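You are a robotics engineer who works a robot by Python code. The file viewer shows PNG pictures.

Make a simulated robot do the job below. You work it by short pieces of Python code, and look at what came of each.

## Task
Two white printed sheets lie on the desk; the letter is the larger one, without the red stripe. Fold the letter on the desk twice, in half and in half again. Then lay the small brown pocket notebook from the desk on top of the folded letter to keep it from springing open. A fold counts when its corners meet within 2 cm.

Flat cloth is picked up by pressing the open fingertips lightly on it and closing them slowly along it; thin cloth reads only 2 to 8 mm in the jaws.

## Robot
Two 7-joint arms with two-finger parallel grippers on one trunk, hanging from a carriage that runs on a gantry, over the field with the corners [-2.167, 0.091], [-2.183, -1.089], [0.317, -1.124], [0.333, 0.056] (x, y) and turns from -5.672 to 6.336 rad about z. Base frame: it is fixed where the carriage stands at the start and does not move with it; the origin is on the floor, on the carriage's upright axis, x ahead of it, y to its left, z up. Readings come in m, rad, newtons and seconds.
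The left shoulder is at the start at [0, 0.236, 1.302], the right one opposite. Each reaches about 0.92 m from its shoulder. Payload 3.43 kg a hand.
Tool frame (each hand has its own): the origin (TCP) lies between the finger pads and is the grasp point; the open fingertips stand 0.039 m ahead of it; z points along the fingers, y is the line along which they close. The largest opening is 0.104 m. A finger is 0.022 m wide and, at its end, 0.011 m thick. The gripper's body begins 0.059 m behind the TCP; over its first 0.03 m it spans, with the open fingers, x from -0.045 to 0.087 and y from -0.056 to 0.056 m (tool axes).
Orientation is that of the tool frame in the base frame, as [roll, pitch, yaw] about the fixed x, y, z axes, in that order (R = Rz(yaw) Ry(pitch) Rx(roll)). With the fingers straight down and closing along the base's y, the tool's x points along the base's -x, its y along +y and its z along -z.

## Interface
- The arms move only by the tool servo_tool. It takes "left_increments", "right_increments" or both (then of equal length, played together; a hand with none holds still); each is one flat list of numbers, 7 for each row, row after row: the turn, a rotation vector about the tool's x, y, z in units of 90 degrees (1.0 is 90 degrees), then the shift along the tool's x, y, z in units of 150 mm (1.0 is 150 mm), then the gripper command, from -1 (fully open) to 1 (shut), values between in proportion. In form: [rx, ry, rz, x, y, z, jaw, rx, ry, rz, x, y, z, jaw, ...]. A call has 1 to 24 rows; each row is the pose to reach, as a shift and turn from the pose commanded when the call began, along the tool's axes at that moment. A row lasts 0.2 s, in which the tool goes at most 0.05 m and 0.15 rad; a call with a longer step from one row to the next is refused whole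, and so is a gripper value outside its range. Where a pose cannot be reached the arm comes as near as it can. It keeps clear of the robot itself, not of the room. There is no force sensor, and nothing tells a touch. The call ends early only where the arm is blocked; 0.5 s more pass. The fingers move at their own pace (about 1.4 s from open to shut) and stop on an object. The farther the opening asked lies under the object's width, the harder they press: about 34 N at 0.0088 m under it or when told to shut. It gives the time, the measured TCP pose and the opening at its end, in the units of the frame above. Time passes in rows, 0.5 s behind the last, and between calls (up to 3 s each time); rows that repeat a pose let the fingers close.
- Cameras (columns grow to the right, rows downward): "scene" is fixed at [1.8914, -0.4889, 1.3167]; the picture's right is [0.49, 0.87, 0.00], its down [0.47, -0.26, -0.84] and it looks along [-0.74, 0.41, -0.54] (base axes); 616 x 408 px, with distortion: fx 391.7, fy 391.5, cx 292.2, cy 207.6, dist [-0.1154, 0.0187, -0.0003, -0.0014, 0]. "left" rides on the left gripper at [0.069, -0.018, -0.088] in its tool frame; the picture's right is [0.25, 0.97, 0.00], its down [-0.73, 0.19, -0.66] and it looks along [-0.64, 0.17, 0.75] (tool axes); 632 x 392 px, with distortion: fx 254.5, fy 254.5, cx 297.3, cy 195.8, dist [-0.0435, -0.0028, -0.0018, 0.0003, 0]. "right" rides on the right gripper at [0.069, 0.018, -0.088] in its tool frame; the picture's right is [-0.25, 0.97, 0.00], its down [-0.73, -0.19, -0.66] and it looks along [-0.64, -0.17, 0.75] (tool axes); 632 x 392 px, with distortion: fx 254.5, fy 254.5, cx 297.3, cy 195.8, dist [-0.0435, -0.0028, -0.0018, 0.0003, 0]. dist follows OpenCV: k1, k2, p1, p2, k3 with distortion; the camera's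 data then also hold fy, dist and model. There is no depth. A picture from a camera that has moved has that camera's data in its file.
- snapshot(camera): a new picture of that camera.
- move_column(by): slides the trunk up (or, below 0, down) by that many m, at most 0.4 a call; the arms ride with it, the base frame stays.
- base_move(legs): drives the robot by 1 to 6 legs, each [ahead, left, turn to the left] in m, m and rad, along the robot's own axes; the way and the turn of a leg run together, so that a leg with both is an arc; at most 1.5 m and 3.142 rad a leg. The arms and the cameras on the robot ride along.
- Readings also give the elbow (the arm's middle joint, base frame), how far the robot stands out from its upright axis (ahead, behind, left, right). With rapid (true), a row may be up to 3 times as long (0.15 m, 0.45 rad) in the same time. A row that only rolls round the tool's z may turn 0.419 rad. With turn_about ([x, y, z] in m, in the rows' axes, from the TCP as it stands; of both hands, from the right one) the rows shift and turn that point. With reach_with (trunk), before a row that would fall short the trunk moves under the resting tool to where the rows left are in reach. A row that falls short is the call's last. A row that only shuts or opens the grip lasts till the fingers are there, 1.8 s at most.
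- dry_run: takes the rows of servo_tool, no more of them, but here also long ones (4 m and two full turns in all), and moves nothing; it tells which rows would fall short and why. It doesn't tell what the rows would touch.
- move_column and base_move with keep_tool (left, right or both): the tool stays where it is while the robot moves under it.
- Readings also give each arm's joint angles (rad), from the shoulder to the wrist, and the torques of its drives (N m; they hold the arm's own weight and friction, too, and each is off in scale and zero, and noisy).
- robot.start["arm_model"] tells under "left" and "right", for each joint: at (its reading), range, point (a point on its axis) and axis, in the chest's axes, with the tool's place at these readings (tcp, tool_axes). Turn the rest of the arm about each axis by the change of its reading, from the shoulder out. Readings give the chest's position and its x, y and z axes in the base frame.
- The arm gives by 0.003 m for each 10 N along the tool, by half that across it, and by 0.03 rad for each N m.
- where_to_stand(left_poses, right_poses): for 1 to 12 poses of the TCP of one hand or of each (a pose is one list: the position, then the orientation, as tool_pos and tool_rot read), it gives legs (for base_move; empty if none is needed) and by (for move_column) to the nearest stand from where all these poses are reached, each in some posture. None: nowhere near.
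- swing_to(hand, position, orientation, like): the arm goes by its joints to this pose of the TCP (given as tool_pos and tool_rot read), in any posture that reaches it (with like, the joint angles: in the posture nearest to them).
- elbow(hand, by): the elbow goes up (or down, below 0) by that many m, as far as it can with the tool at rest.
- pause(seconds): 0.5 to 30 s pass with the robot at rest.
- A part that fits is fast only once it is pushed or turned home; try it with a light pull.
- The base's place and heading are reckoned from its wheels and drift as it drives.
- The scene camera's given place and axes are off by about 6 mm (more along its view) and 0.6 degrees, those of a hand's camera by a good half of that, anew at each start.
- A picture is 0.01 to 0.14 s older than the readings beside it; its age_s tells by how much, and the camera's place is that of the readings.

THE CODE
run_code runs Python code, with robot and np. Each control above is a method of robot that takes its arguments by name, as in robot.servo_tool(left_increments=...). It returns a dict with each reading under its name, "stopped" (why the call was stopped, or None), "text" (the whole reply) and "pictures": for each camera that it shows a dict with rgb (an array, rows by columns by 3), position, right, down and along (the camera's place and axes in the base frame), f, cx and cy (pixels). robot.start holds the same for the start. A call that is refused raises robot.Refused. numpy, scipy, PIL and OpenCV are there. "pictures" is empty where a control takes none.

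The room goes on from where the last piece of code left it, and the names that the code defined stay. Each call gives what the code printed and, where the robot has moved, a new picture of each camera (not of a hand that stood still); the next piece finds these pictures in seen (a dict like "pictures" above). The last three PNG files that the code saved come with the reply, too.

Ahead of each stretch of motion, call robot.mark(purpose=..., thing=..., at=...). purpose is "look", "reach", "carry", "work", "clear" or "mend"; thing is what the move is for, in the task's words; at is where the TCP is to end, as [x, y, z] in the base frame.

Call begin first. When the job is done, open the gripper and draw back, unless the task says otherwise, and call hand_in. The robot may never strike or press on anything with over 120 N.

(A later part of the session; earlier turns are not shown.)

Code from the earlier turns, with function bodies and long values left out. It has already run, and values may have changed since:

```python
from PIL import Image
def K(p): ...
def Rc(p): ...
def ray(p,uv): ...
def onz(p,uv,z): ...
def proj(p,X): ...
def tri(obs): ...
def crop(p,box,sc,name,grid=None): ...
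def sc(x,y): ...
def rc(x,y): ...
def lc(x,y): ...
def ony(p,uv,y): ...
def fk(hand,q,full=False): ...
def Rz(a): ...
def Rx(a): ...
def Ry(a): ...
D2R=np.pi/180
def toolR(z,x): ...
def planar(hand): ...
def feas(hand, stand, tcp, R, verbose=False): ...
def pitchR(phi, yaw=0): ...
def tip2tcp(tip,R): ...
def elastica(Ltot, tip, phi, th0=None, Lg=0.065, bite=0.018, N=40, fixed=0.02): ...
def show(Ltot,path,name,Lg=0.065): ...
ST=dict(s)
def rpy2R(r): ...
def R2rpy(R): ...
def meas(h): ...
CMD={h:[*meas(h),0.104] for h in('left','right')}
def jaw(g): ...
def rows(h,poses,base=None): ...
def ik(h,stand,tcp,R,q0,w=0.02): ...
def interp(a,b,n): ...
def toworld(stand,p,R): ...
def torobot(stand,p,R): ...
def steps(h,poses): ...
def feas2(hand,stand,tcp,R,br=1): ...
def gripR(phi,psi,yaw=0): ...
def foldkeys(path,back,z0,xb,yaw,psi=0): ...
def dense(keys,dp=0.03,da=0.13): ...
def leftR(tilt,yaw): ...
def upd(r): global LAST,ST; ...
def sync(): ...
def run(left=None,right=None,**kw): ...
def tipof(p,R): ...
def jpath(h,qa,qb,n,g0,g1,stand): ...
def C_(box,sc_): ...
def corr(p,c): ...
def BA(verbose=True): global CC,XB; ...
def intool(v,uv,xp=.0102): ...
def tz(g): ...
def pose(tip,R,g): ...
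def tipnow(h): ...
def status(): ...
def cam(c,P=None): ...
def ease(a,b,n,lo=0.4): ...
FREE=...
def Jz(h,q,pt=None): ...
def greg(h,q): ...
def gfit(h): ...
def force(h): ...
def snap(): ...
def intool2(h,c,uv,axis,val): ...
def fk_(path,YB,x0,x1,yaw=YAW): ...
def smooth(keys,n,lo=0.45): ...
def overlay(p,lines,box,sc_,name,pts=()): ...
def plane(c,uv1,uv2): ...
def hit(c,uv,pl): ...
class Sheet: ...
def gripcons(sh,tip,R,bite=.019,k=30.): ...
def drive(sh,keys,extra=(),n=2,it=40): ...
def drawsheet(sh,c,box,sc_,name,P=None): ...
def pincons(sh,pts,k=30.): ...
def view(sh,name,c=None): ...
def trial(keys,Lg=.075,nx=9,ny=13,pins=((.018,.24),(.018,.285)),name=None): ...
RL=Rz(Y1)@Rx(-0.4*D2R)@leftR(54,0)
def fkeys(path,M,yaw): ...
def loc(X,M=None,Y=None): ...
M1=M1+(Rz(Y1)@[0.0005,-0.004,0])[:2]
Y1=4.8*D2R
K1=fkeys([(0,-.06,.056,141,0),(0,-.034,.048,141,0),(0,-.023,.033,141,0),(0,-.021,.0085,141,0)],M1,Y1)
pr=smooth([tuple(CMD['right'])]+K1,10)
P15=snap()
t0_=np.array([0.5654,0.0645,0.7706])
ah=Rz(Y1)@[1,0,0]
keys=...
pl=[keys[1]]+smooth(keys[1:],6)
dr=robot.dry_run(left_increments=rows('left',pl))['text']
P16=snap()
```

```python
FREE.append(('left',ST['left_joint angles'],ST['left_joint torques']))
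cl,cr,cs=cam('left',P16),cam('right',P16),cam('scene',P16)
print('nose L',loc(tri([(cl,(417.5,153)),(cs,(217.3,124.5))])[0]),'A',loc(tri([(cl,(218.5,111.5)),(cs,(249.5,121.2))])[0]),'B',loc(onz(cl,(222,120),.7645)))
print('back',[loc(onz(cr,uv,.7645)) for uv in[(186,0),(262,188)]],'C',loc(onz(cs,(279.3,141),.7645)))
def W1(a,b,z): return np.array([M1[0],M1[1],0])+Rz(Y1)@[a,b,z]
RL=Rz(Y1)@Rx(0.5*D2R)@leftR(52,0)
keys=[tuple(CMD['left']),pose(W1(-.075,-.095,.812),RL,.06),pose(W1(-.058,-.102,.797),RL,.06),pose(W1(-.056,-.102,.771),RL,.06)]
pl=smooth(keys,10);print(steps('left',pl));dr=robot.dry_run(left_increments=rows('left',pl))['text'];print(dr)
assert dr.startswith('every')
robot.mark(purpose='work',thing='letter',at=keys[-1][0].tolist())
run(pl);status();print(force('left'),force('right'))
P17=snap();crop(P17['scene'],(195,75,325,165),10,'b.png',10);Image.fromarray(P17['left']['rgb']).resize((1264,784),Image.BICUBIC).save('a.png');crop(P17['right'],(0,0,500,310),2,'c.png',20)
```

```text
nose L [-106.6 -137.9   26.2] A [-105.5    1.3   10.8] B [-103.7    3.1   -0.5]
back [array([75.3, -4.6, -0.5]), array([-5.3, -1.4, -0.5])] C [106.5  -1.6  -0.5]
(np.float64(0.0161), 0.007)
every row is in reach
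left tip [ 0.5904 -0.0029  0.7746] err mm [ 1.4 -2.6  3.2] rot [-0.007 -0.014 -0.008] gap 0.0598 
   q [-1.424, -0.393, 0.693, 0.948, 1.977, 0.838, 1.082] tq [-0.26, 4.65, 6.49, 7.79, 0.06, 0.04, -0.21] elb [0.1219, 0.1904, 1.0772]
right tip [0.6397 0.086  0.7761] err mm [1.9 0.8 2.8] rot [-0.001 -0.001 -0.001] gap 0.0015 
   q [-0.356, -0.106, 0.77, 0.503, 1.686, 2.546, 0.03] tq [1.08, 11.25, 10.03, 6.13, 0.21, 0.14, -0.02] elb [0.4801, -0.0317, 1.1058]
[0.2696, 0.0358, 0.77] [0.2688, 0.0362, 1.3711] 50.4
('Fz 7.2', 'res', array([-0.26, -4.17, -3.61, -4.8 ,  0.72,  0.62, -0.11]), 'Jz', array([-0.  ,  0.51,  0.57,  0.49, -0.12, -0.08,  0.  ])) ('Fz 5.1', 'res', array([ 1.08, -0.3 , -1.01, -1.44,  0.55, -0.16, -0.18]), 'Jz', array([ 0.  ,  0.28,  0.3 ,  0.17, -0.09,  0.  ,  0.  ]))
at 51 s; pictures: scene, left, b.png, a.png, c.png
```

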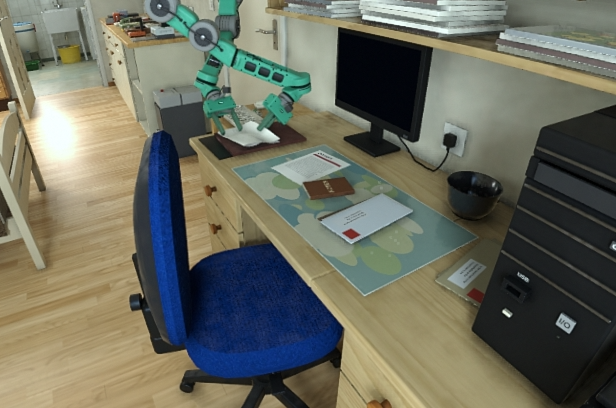

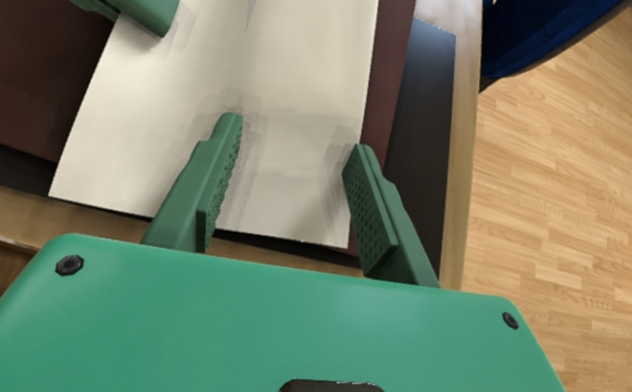

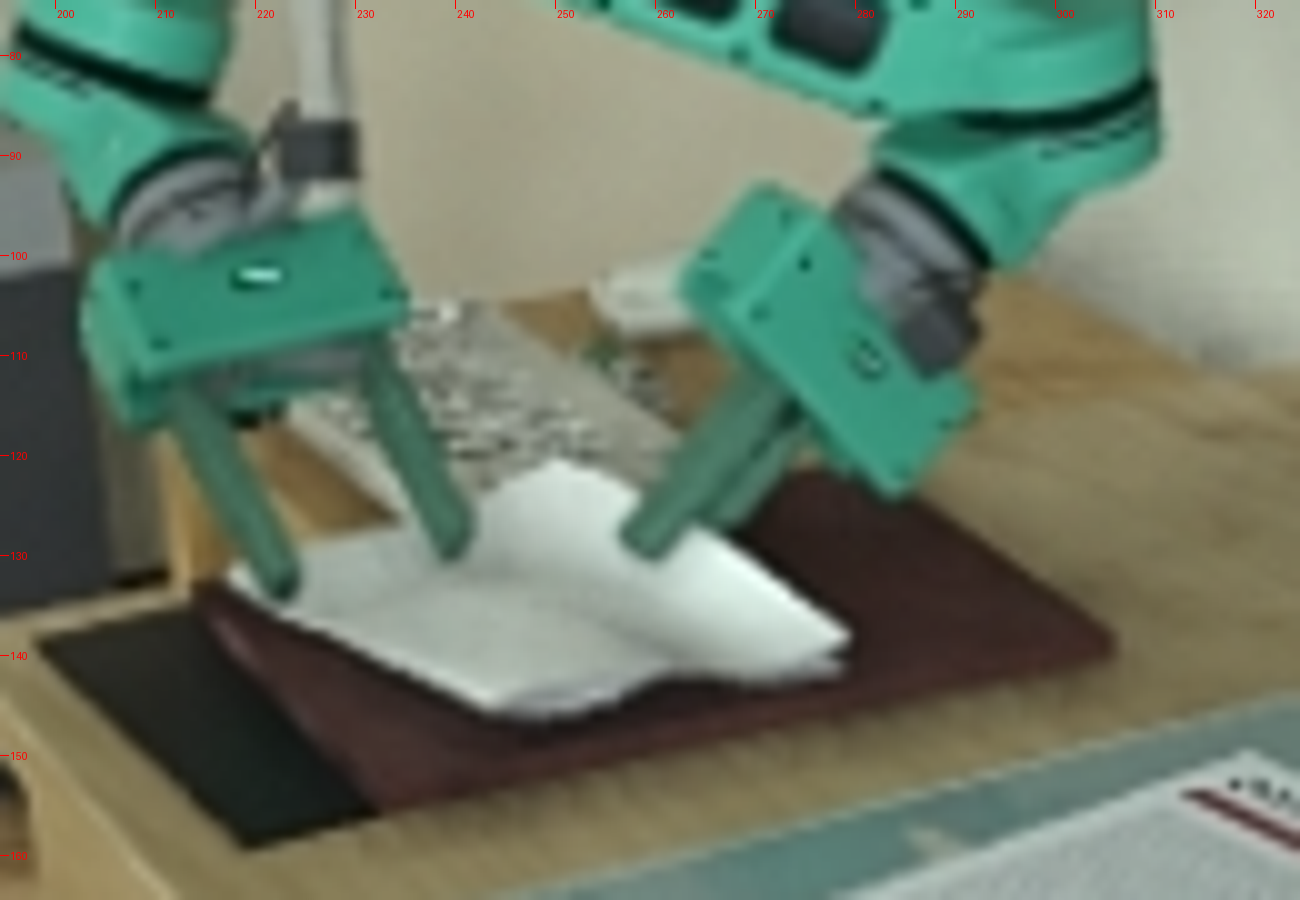

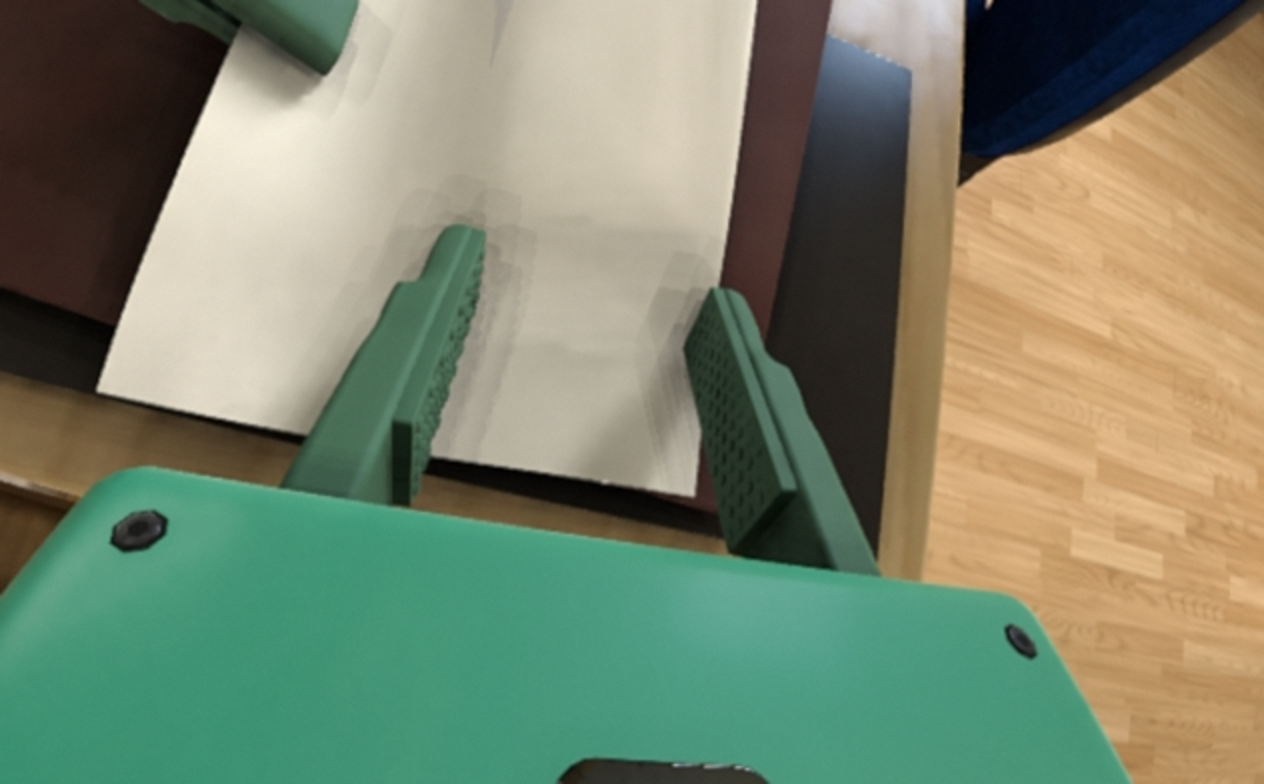

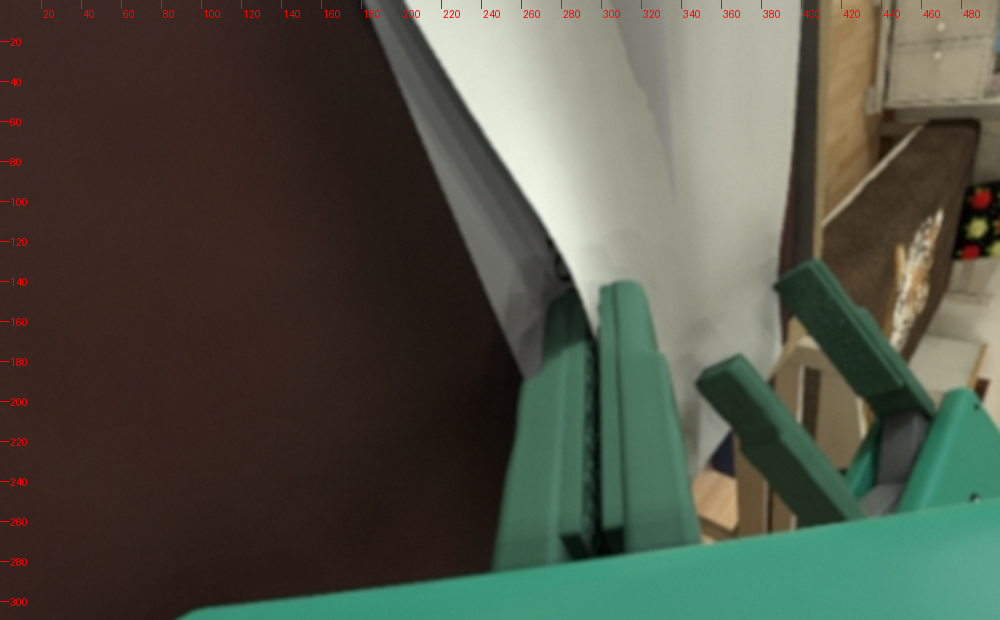

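```python
def downR(yaw,tilt=0): return Rz(yaw)@pitchR(90+tilt)   # tool x along yaw
Rg=CMD['right'][1];tp=W1(0,-.021,.7735)
k1=pose(tp+[0,0,.008]+Rz(Y1)@[0,.002,0],Rg,.012)
k2=pose(tp+[0,0,.011]+Rz(Y1)@[0,.028,0],Rg,.014)
keys=[k2,pose(W1(.015,.005,.815),pitchR(128,Y1-12*D2R),.03),pose(W1(.035,-.06,.835),pitchR(102,Y1-50*D2R),.05),pose(W1(.018,-.132,.812),downR(Y1-90*D2R),.06)]
pr=[interp(CMD['right'],k1,2)[0][:2]+(.012,),k1,k1]+interp(k1,k2,2)+smooth(keys,16);print(steps('right',pr))
dr=robot.dry_run(right_increments=rows('right',pr+[pose(W1(.018,-.137,.765),downR(Y1-90*D2R),.06)]))['text'];print(dr)
assert dr.startswith('every')
robot.mark(purpose='clear',thing='letter',at=k2[0].tolist())
run(None,pr[:5]);status()
P18=snap();crop(P18['scene'],(195,75,325,165),10,'b.png',10);Image.fromarray(P18['left']['rgb']).resize((1264,784),Image.BICUBIC).save('a.png');crop(P18['right'],(0,0,500,310),2,'c.png',20)
```

```text
(np.float64(0.0158), 0.1261)
every row is in reach
left tip [ 0.5904 -0.0029  0.7747] err mm [ 1.4 -2.6  3.3] rot [-0.006 -0.016 -0.007] gap 0.0598 
   q [-1.424, -0.393, 0.693, 0.948, 1.977, 0.836, 1.082] tq [-0.02, 5.01, 6.41, 7.7, 0.1, 0.26, -0.23] elb [0.1219, 0.1904, 1.0772]
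right tip [0.636  0.1139 0.7865] err mm [0.7 0.6 2. ] rot [ 0.001  0.004 -0.002] gap 0.0137 
   q [-0.387, -0.003, 0.742, 0.438, 1.677, 2.59, 0.017] tq [1.48, 13.19, 12.28, 7.88, -0.24, 0.22, 0.21] elb [0.4847, -0.0055, 1.117]
[0.2696, 0.0358, 0.77] [0.2687, 0.0362, 1.371] 52.1
at 52 s; pictures: scene, right, b.png, a.png, c.png
```

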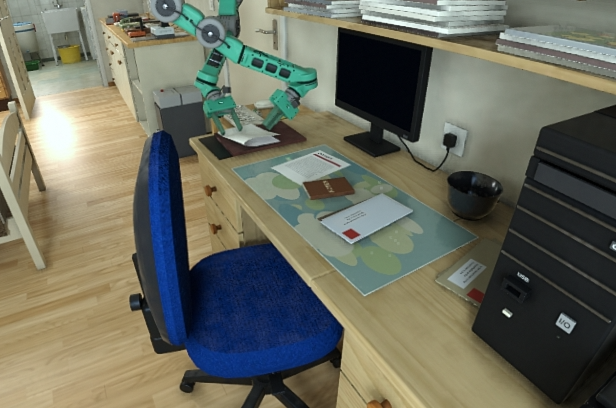

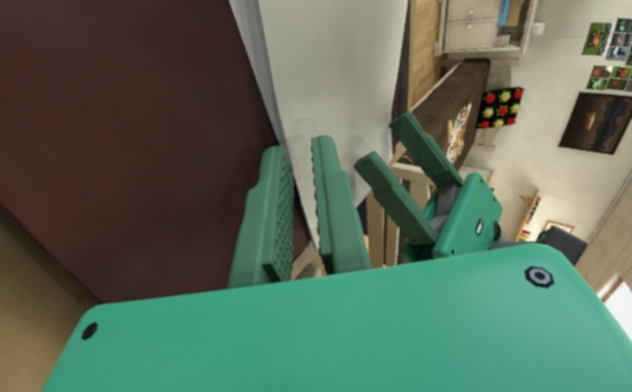

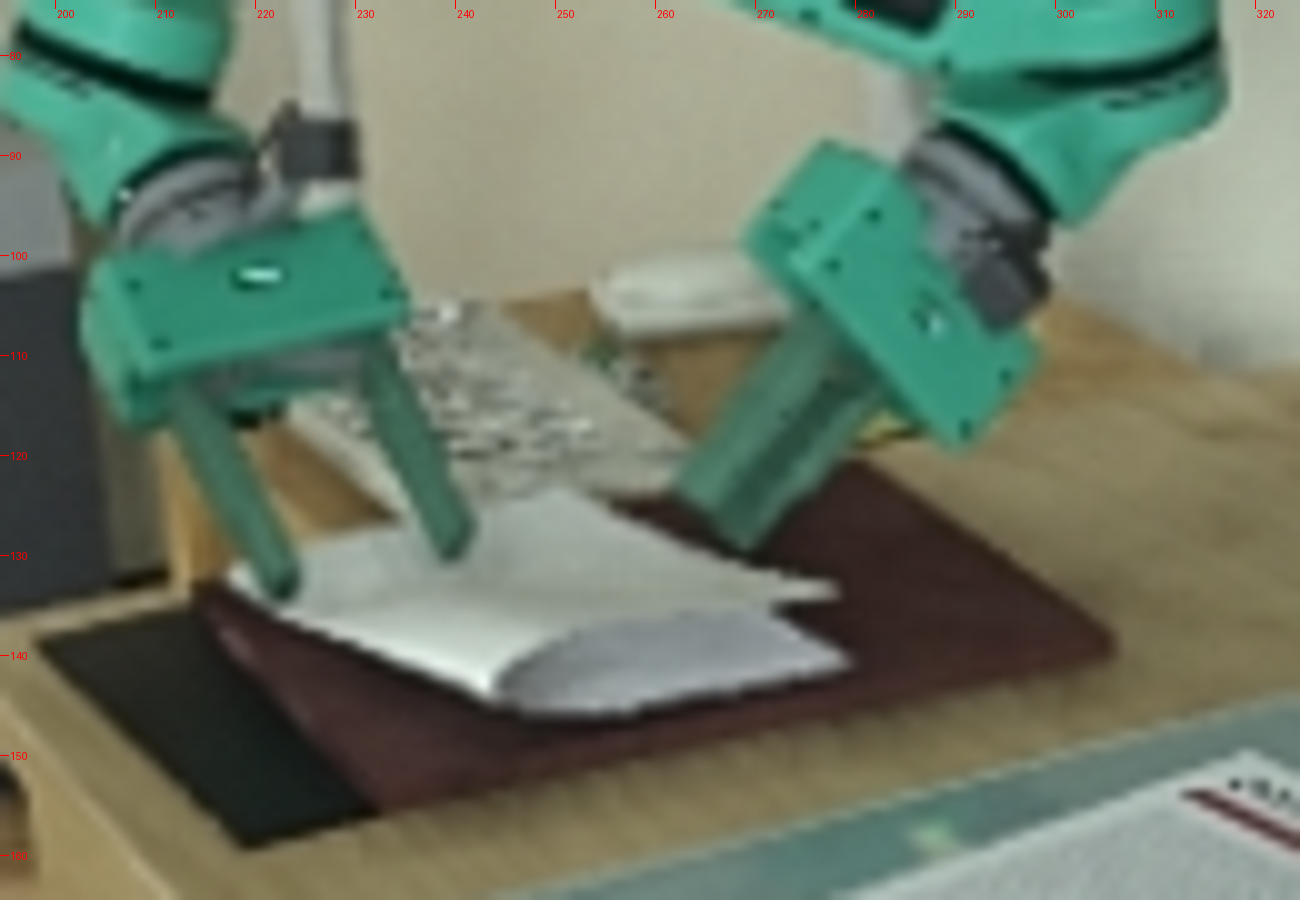

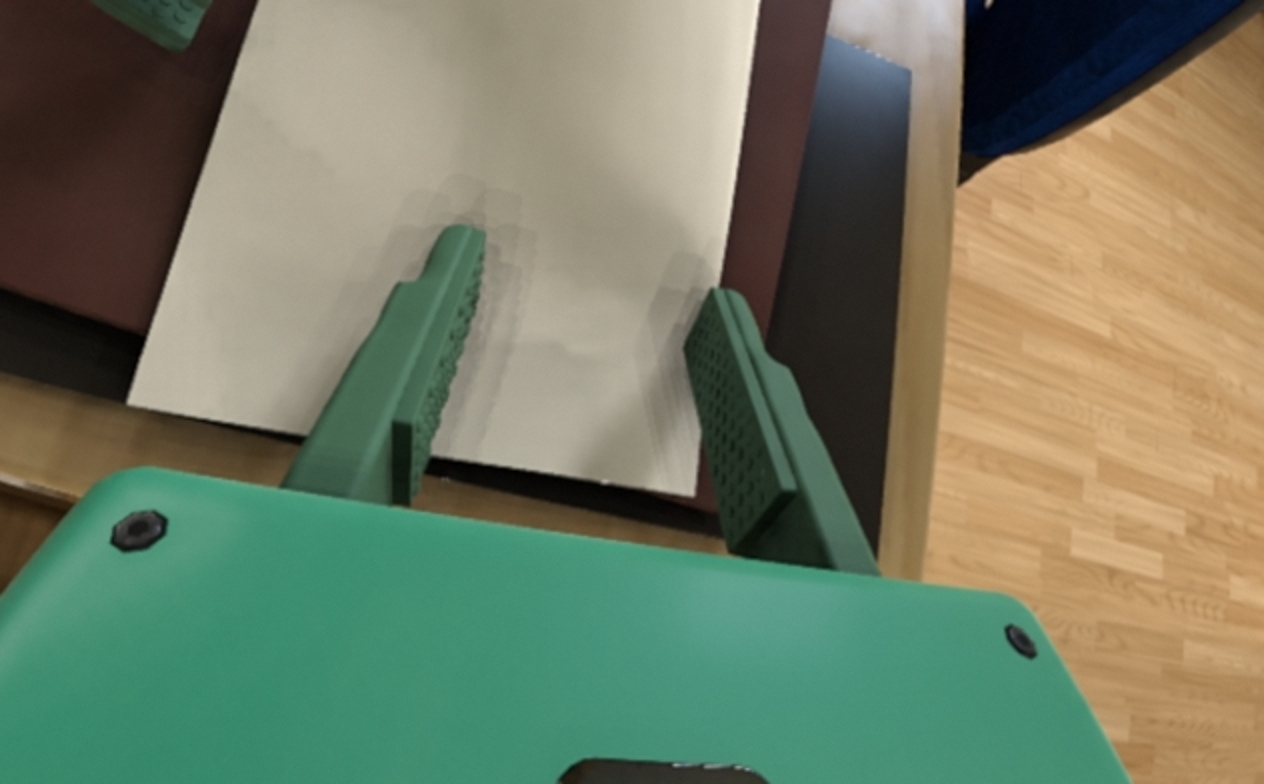

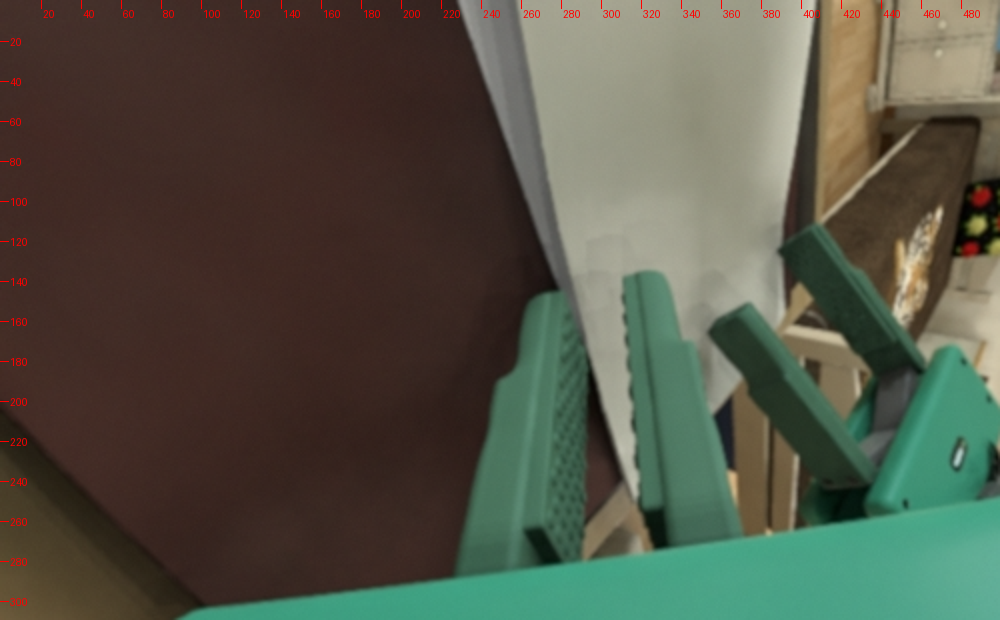

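```python
robot.mark(purpose='reach',thing='letter',at=keys[-1][0].tolist())
run(None,pr[5:]);status()
P19=snap();crop(P19['scene'],(195,75,325,165),10,'b.png',10);Image.fromarray(P19['right']['rgb']).resize((1264,784),Image.BICUBIC).save('a.png')
```

```text
left tip [ 0.5904 -0.0027  0.7747] err mm [ 1.4 -2.4  3.3] rot [-0.006 -0.016 -0.007] gap 0.0598 
   q [-1.424, -0.393, 0.693, 0.948, 1.977, 0.836, 1.082] tq [0.16, 5.33, 6.53, 7.72, 0.08, 0.24, -0.11] elb [0.1217, 0.1907, 1.0776]
right tip [ 0.6661 -0.0231  0.8125] err mm [1.1 0.6 0.5] rot [ 0.001 -0.001 -0.002] gap 0.0598 
   q [0.33, -0.813, 0.574, 1.817, 2.522, 1.92, 1.309] tq [1.19, 0.44, 7.87, 9.73, 0.06, 0.36, 0.14] elb [0.3223, -0.1855, 1.0915]
[0.2696, 0.0358, 0.77] [0.2688, 0.0363, 1.371] 56.1
at 56 s; pictures: scene, right, b.png, a.png
```

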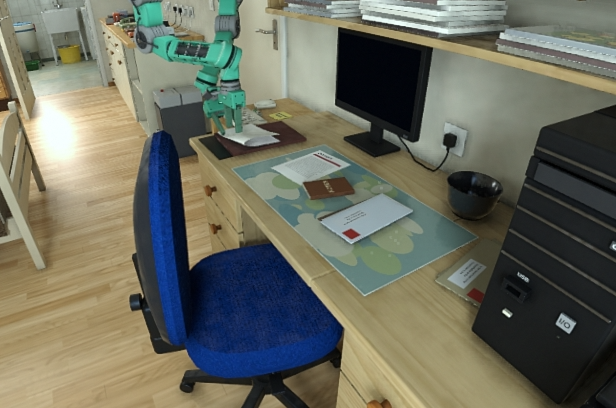

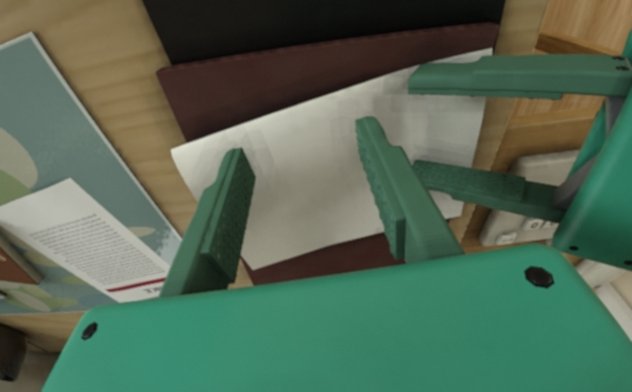

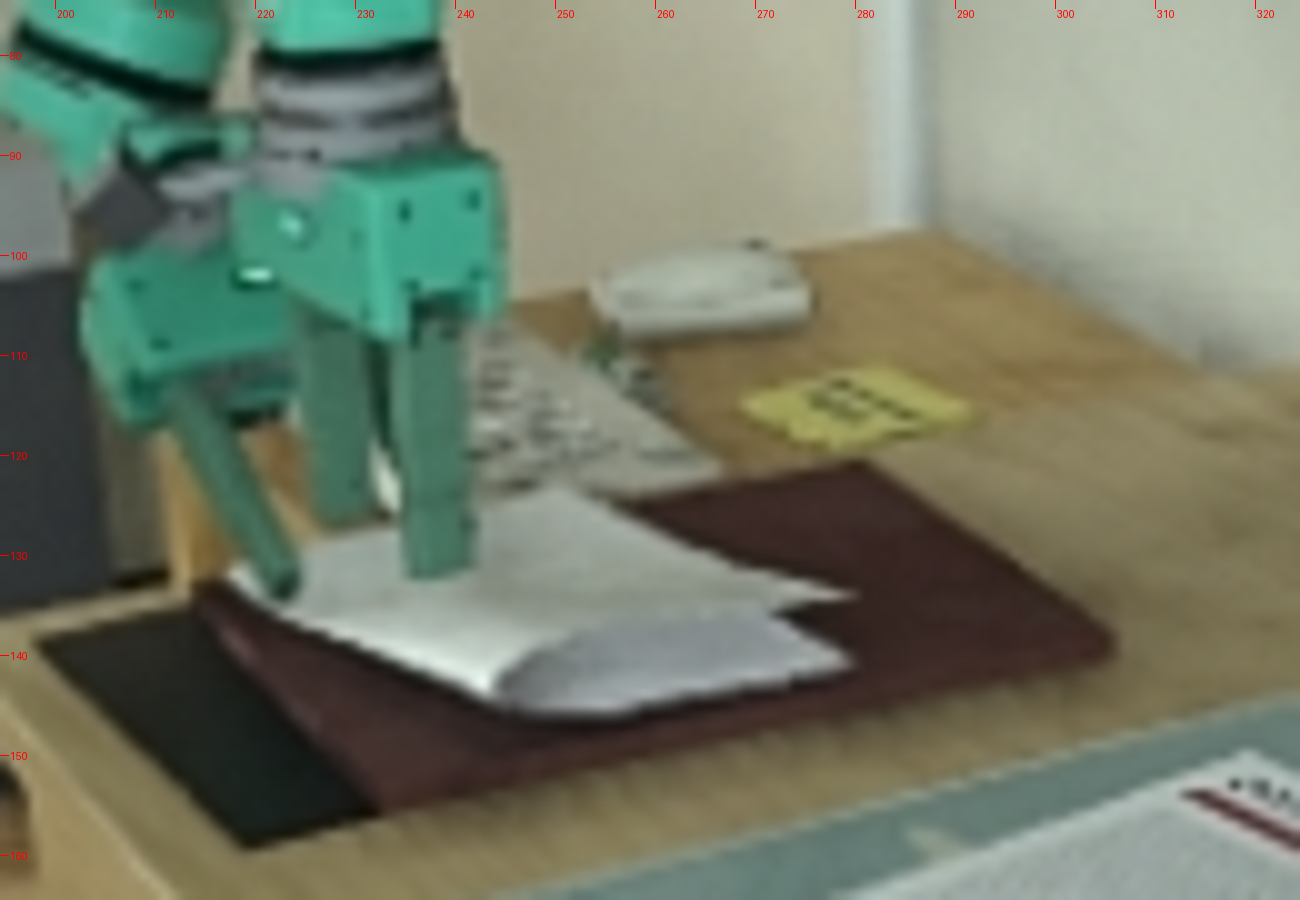

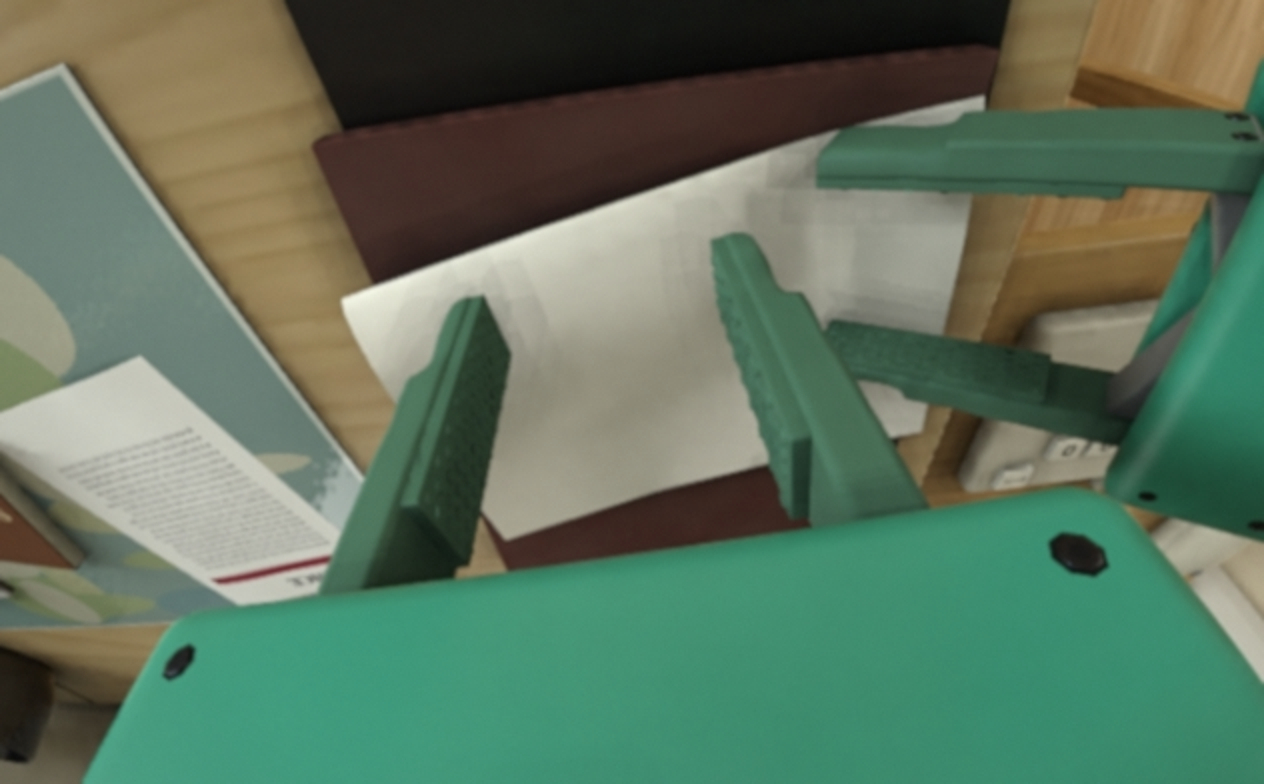

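```python
FREE.append(('right',ST['right_joint angles'],ST['right_joint torques']))
cl,cr,cs=cam('left',P19),cam('right',P19),cam('scene',P19)
print('nose L',loc(tri([(cr,(492,47.5)),(cl,(347.5,248))])[0]),'nose R',loc(tri([(cr,(170.5,149.5)),(cs,(243.3,144))])[0]),'D',loc(tri([(cr,(252.5,270)),(cs,(280,134))])[0]),'A',loc(tri([(cr,(461,216)),(cl,(63,201.5))])[0]),'C',loc(onz(cs,(280,140.7),.7645)))
print('book front',onz(cr,(158,72),.763),onz(cr,(499,27),.763))
RD=downR(Y1-90*D2R)
a=pose(W1(.018,-.136,.780),RD,.06);b=pose(W1(.018,-.136,.7625),RD,.06)
robot.mark(purpose='work',thing='letter',at=b[0].tolist())
run(None,interp(CMD['right'],a,3)+interp(a,b,3));status();print(force('right'))
P20=snap();crop(P20['scene'],(195,75,325,165),10,'b.png',10);Image.fromarray(P20['right']['rgb']).resize((1264,784),Image.BICUBIC).save('a.png');Image.fromarray(P20['left']['rgb']).save('c.png')
```

```text
nose L [-103.4 -144.4   -0.9] nose R [ 104.8 -141.9   23.4] D [104.1   3.8  24.2] A [-104.2    1.3    2.7] C [105.7   1.9  -0.5]
book front [ 0.7502 -0.067   0.763 ] [ 0.543 -0.057  0.763]
left tip [ 0.5907 -0.0026  0.7747] err mm [ 1.7 -2.4  3.2] rot [-0.003 -0.017 -0.004] gap 0.0598 
   q [-1.424, -0.393, 0.693, 0.948, 1.977, 0.834, 1.082] tq [0.07, 5.53, 6.72, 7.02, 0.13, 0.18, -0.12] elb [0.1229, 0.1924, 1.0783]
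right tip [ 0.6672 -0.0264  0.7663] err mm [1.9 1.2 3.8] rot [ 0.003 -0.    -0.002] gap 0.0598 
   q [0.344, -0.752, 0.497, 1.724, 2.595, 1.772, 1.365] tq [1.36, 0.73, 5.48, 7.01, 0.2, 0.15, 0.15] elb [0.3318, -0.1825, 1.0882]
[0.2696, 0.0358, 0.77] [0.2688, 0.0362, 1.3712] 57.8
('Fz 4.8', 'res', array([ 1.36, -0.59, -1.61, -2.37,  0.09, -0.14, -0.01]), 'Jz', array([-0.  ,  0.26,  0.37,  0.37,  0.  ,  0.  , -0.  ]))
at 58 s; pictures: scene, right, b.png, a.png, c.png
```

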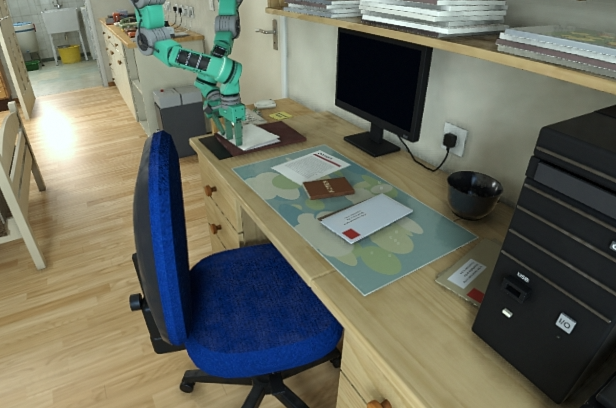

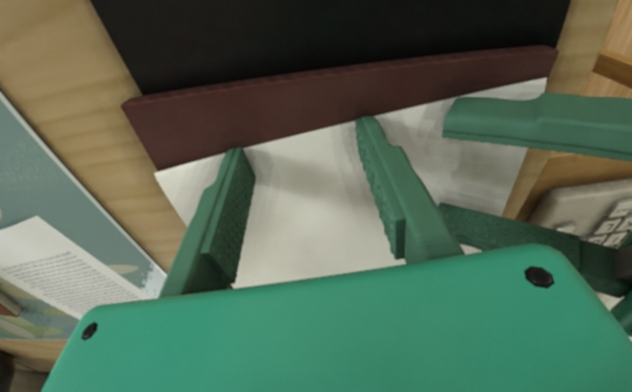

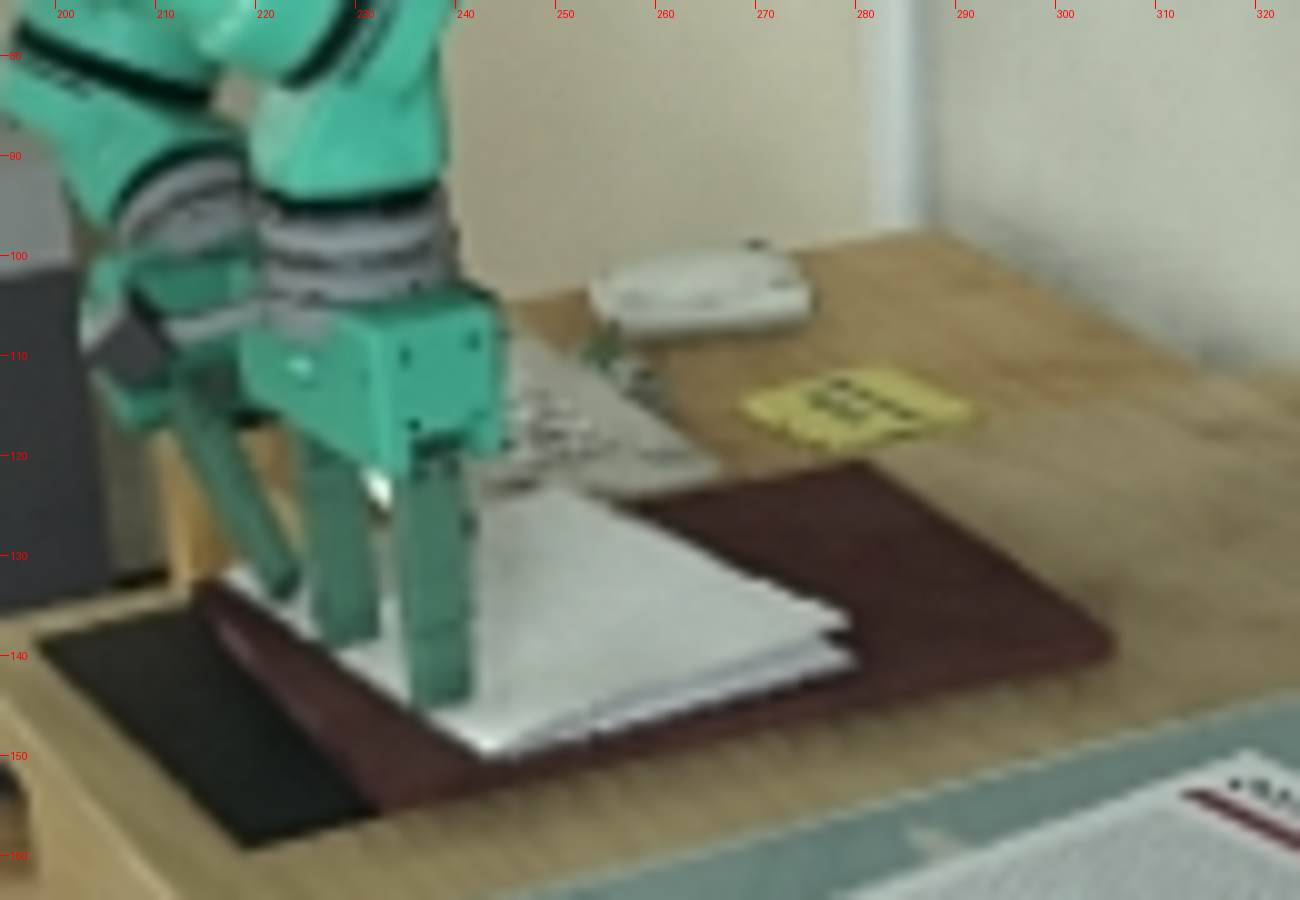

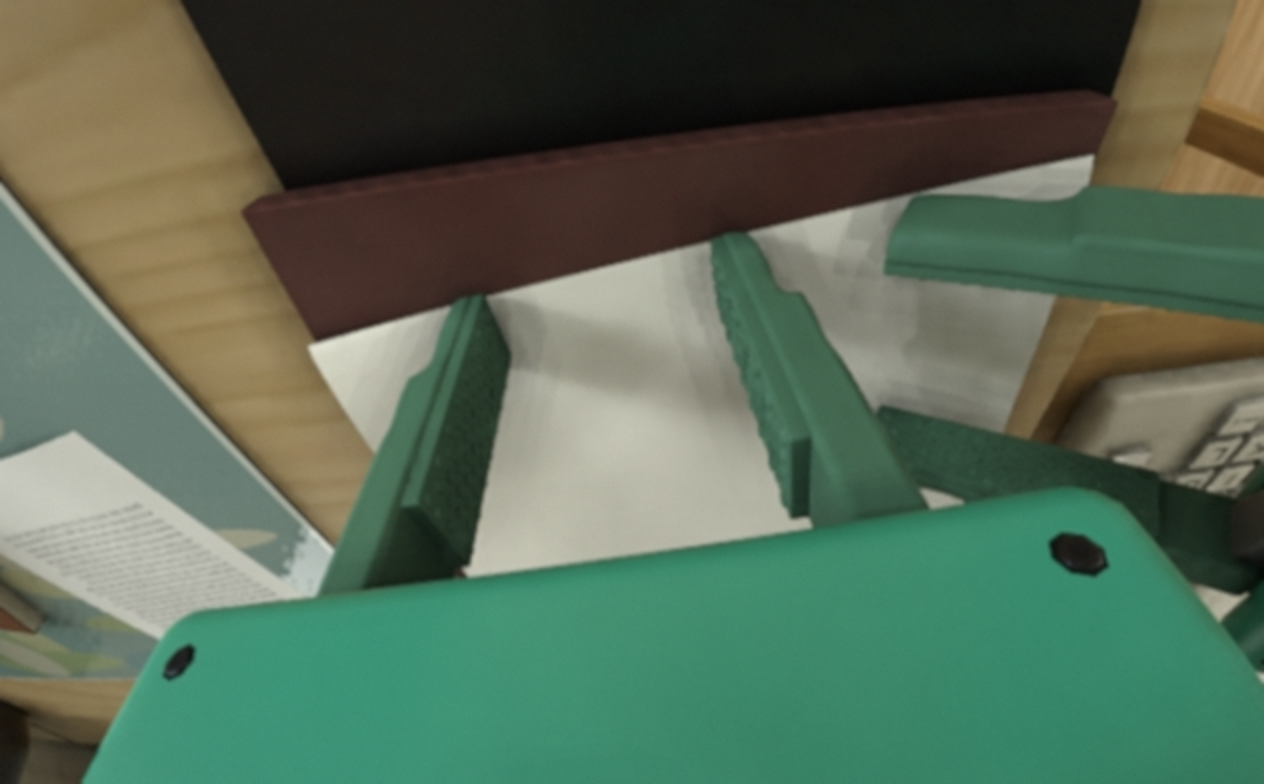

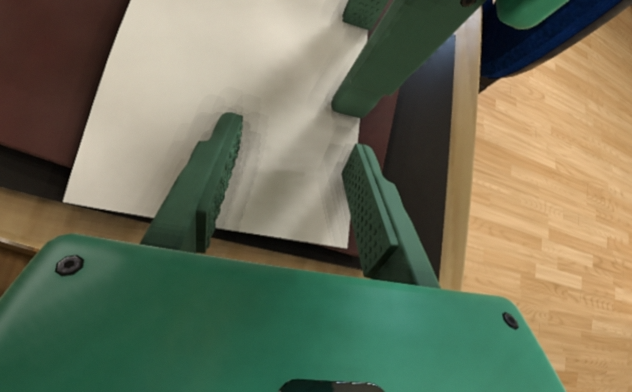

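```python
b2=pose(W1(.018,-.136,.7575),RD,.06)
l0=tuple(CMD['left']);l1=(l0[0]-[0,0,.004],l0[1],l0[2])
run(interp(l0,l1,2),interp(CMD['right'],b2,2));status();print(force('right'),force('left'))
c=pose(W1(.052,-.136,.785),RD,.06)
run(interp(l1,l0,2),[pose(W1(.018,-.136,.768),RD,.06),pose(W1(.022,-.136,.780),RD,.06),pose(W1(.038,-.136,.786),RD,.06),c]);status()
P21=snap();crop(P21['scene'],(195,75,325,165),10,'b.png',10);Image.fromarray(P21['right']['rgb']).resize((1264,784),Image.BICUBIC).save('a.png');Image.fromarray(P21['left']['rgb']).save('c.png')
```

```text
left tip [ 0.5916 -0.0032  0.7754] err mm [ 2.5 -3.1  7.8] rot [-0.004 -0.023 -0.002] gap 0.0598 
   q [-1.426, -0.386, 0.686, 0.946, 1.963, 0.834, 1.096] tq [-1.81, 3.75, 4.68, 3.98, 1.0, -0.05, -0.18] elb [0.1229, 0.1924, 1.0783]
right tip [ 0.6669 -0.0252  0.7665] err mm [1.7 2.3 8.9] rot [0.006 0.002 0.003] gap 0.0594 
   q [0.346, -0.749, 0.497, 1.723, 2.597, 1.77, 1.361] tq [1.08, -0.7, 3.77, 3.88, 0.26, -0.55, 0.27] elb [0.3285, -0.1787, 1.0884]
[0.2695, 0.0358, 0.77] [0.2688, 0.0361, 1.3714] 58.9
('Fz 11.2', 'res', array([ 1.08, -2.08, -3.35, -5.51,  0.14, -0.84,  0.11]), 'Jz', array([-0.  ,  0.26,  0.37,  0.37,  0.  , -0.  , -0.  ])) ('Fz 11.8', 'res', array([-1.81, -5.13, -5.42, -8.61,  1.66,  0.52, -0.08]), 'Jz', array([-0.  ,  0.51,  0.57,  0.49, -0.12, -0.08,  0.  ]))
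left tip [ 0.5911 -0.0031  0.7757] err mm [ 2.  -2.9  4.2] rot [-0.006 -0.018 -0.005] gap 0.0598 
   q [-1.426, -0.391, 0.691, 0.948, 1.976, 0.838, 1.084] tq [-0.34, 5.31, 6.41, 7.64, 0.15, 0.04, -0.09] elb [0.1229, 0.1924, 1.0783]
right tip [ 0.6992 -0.0236  0.785 ] err mm [ 0.   1.2 -0. ] rot [0.002 0.001 0.   ] gap 0.0596 
   q [0.38, -0.681, 0.539, 1.681, 2.548, 1.868, 1.285] tq [1.14, 2.26, 7.99, 9.66, 0.13, 0.21, 0.17] elb [0.3524, -0.168, 1.0781]
[0.2696, 0.0358, 0.77] [0.2689, 0.0363, 1.371] 60.9
at 61 s; pictures: scene, right, b.png, a.png, c.png
```

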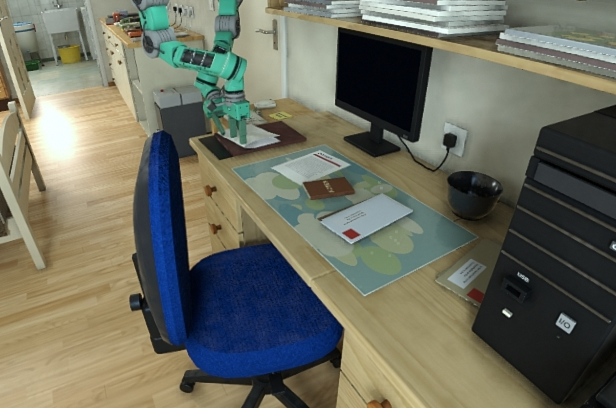

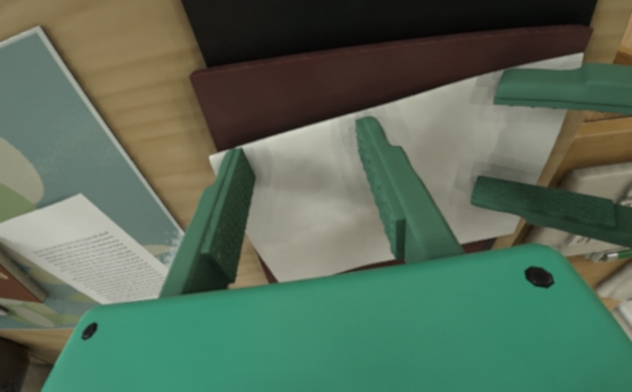

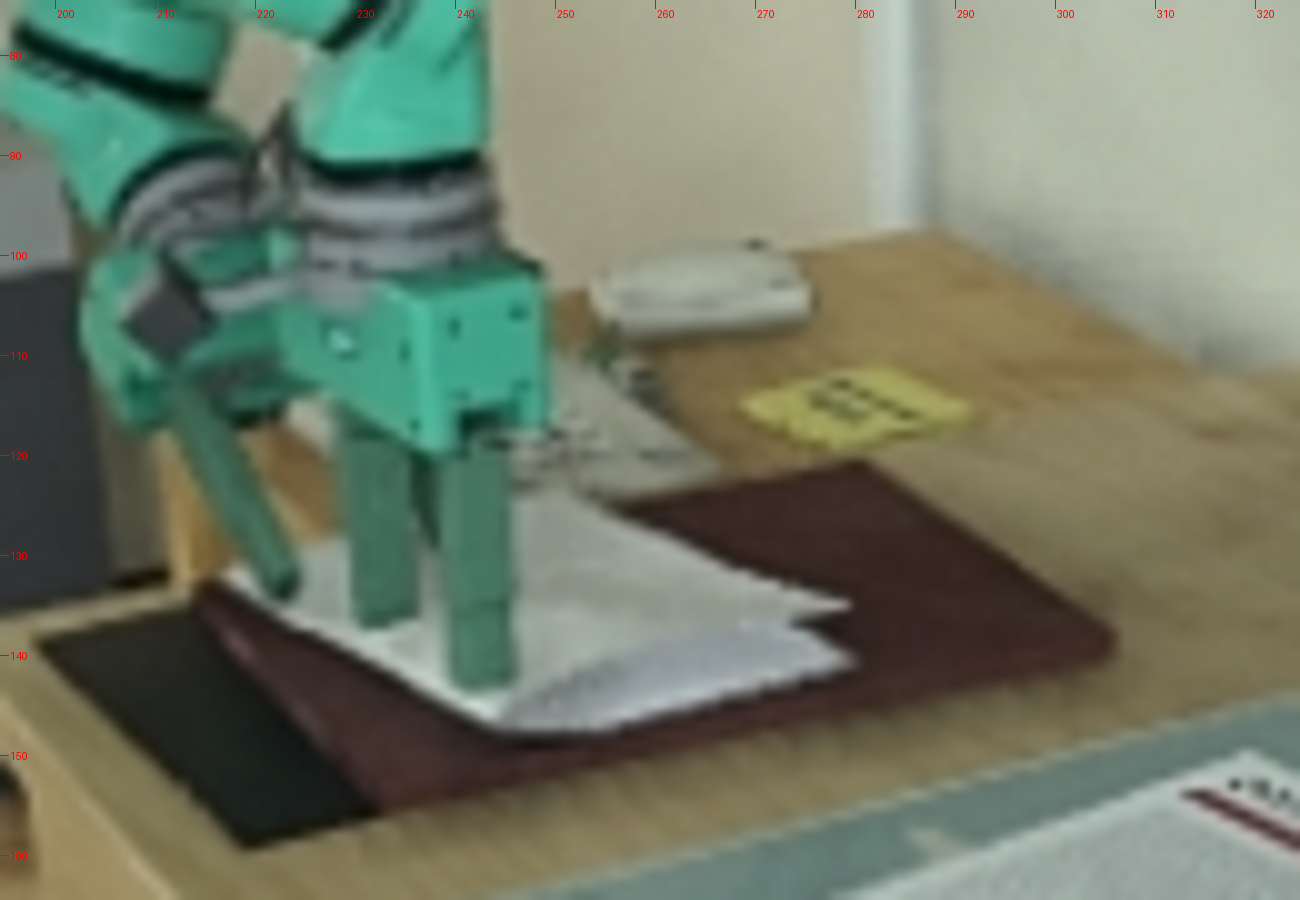

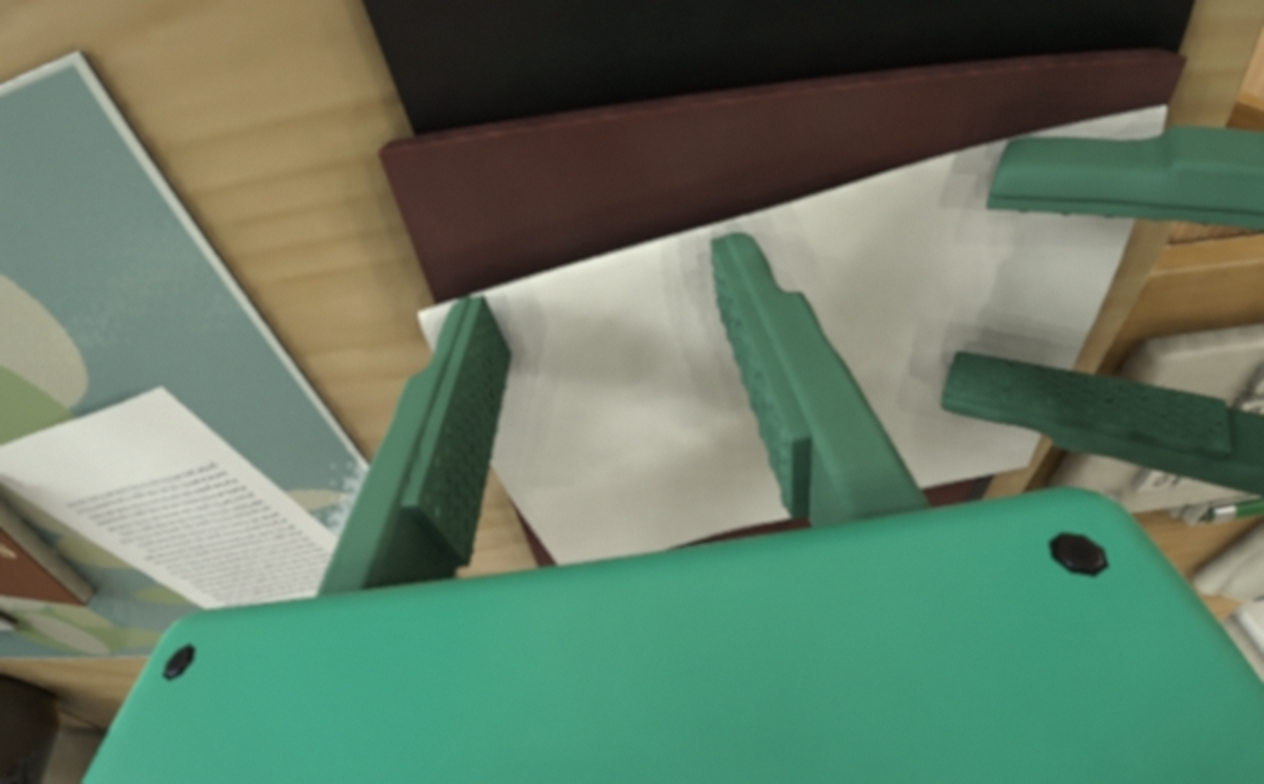

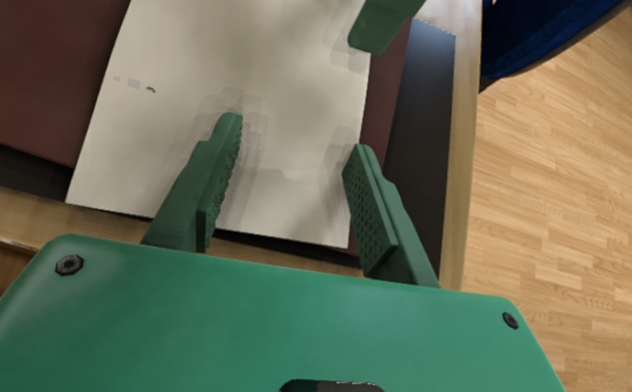

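```python
a=pose(W1(.054,-.137,.772),RD,.06);b=pose(W1(.054,-.137,.756),RD,.06);b1=pose(W1(.054,-.137,.7615),RD,.06)
robot.mark(purpose='work',thing='letter',at=b[0].tolist())
run(None,interp(CMD['right'],a,1)+interp(a,b,4)+[b]);status();print(force('right'))
lup=pose(W1(-.085,-.10,.825),leftR(54,Y1),.04)
pl=smooth([tuple(CMD['left']),pose(W1(-.060,-.102,.79),RL,.06),lup],6)
dr=robot.dry_run(left_increments=rows('left',pl))['text'];print(dr);assert dr.startswith('every')
robot.mark(purpose='clear',thing='letter',at=lup[0].tolist())
run(pl,interp(b,b1,2));status()
P22=snap();crop(P22['scene'],(195,75,325,165),10,'b.png',10);Image.fromarray(P22['right']['rgb']).resize((1264,784),Image.BICUBIC).save('a.png');Image.fromarray(P22['left']['rgb']).resize((1264,784),Image.BICUBIC).save('c.png')
```

```text
left tip [ 0.5916 -0.0034  0.7755] err mm [ 2.6 -3.1  4. ] rot [-0.005 -0.017 -0.006] gap 0.0598 
   q [-1.424, -0.387, 0.689, 0.946, 1.97, 0.838, 1.087] tq [-1.41, 4.94, 6.54, 7.25, 0.3, -0.04, -0.11] elb [0.1229, 0.1924, 1.0783]
right tip [ 0.7029 -0.0256  0.7665] err mm [ 1.7 -0.2 10.4] rot [0.009 0.004 0.002] gap 0.0591 
   q [0.391, -0.648, 0.508, 1.637, 2.583, 1.806, 1.3] tq [1.77, 1.36, 2.45, 2.37, 0.03, -1.33, 0.22] elb [0.356, -0.1629, 1.075]
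[0.2695, 0.0358, 0.77] [0.269, 0.0359, 1.3714] 62.1
('Fz 14.2', 'res', array([ 1.77, -1.7 , -5.52, -7.06, -0.09, -1.62,  0.06]), 'Jz', array([-0.  ,  0.29,  0.39,  0.37,  0.  ,  0.  , -0.  ]))
every row is in reach
left tip [ 0.5594 -0.0008  0.824 ] err mm [-0.3 -0.3 -1. ] rot [ 0.003 -0.002 -0.001] gap 0.0403 
   q [-1.477, -0.583, 0.799, 1.131, 1.979, 0.948, 1.002] tq [-0.41, 6.96, 9.43, 12.47, -0.66, -0.62, -0.07] elb [0.0929, 0.2162, 1.0869]
right tip [ 0.703  -0.0253  0.7668] err mm [1.8 0.3 5.2] rot [0.002 0.002 0.003] gap 0.0591 
   q [0.387, -0.648, 0.508, 1.637, 2.578, 1.81, 1.302] tq [0.95, 0.16, 4.59, 5.51, 0.19, 0.1, 0.22] elb [0.3572, -0.1648, 1.0777]
[0.2696, 0.0358, 0.77] [0.2689, 0.0361, 1.371] 64.8
at 65 s; pictures: scene, right, left, b.png, a.png, c.png
```

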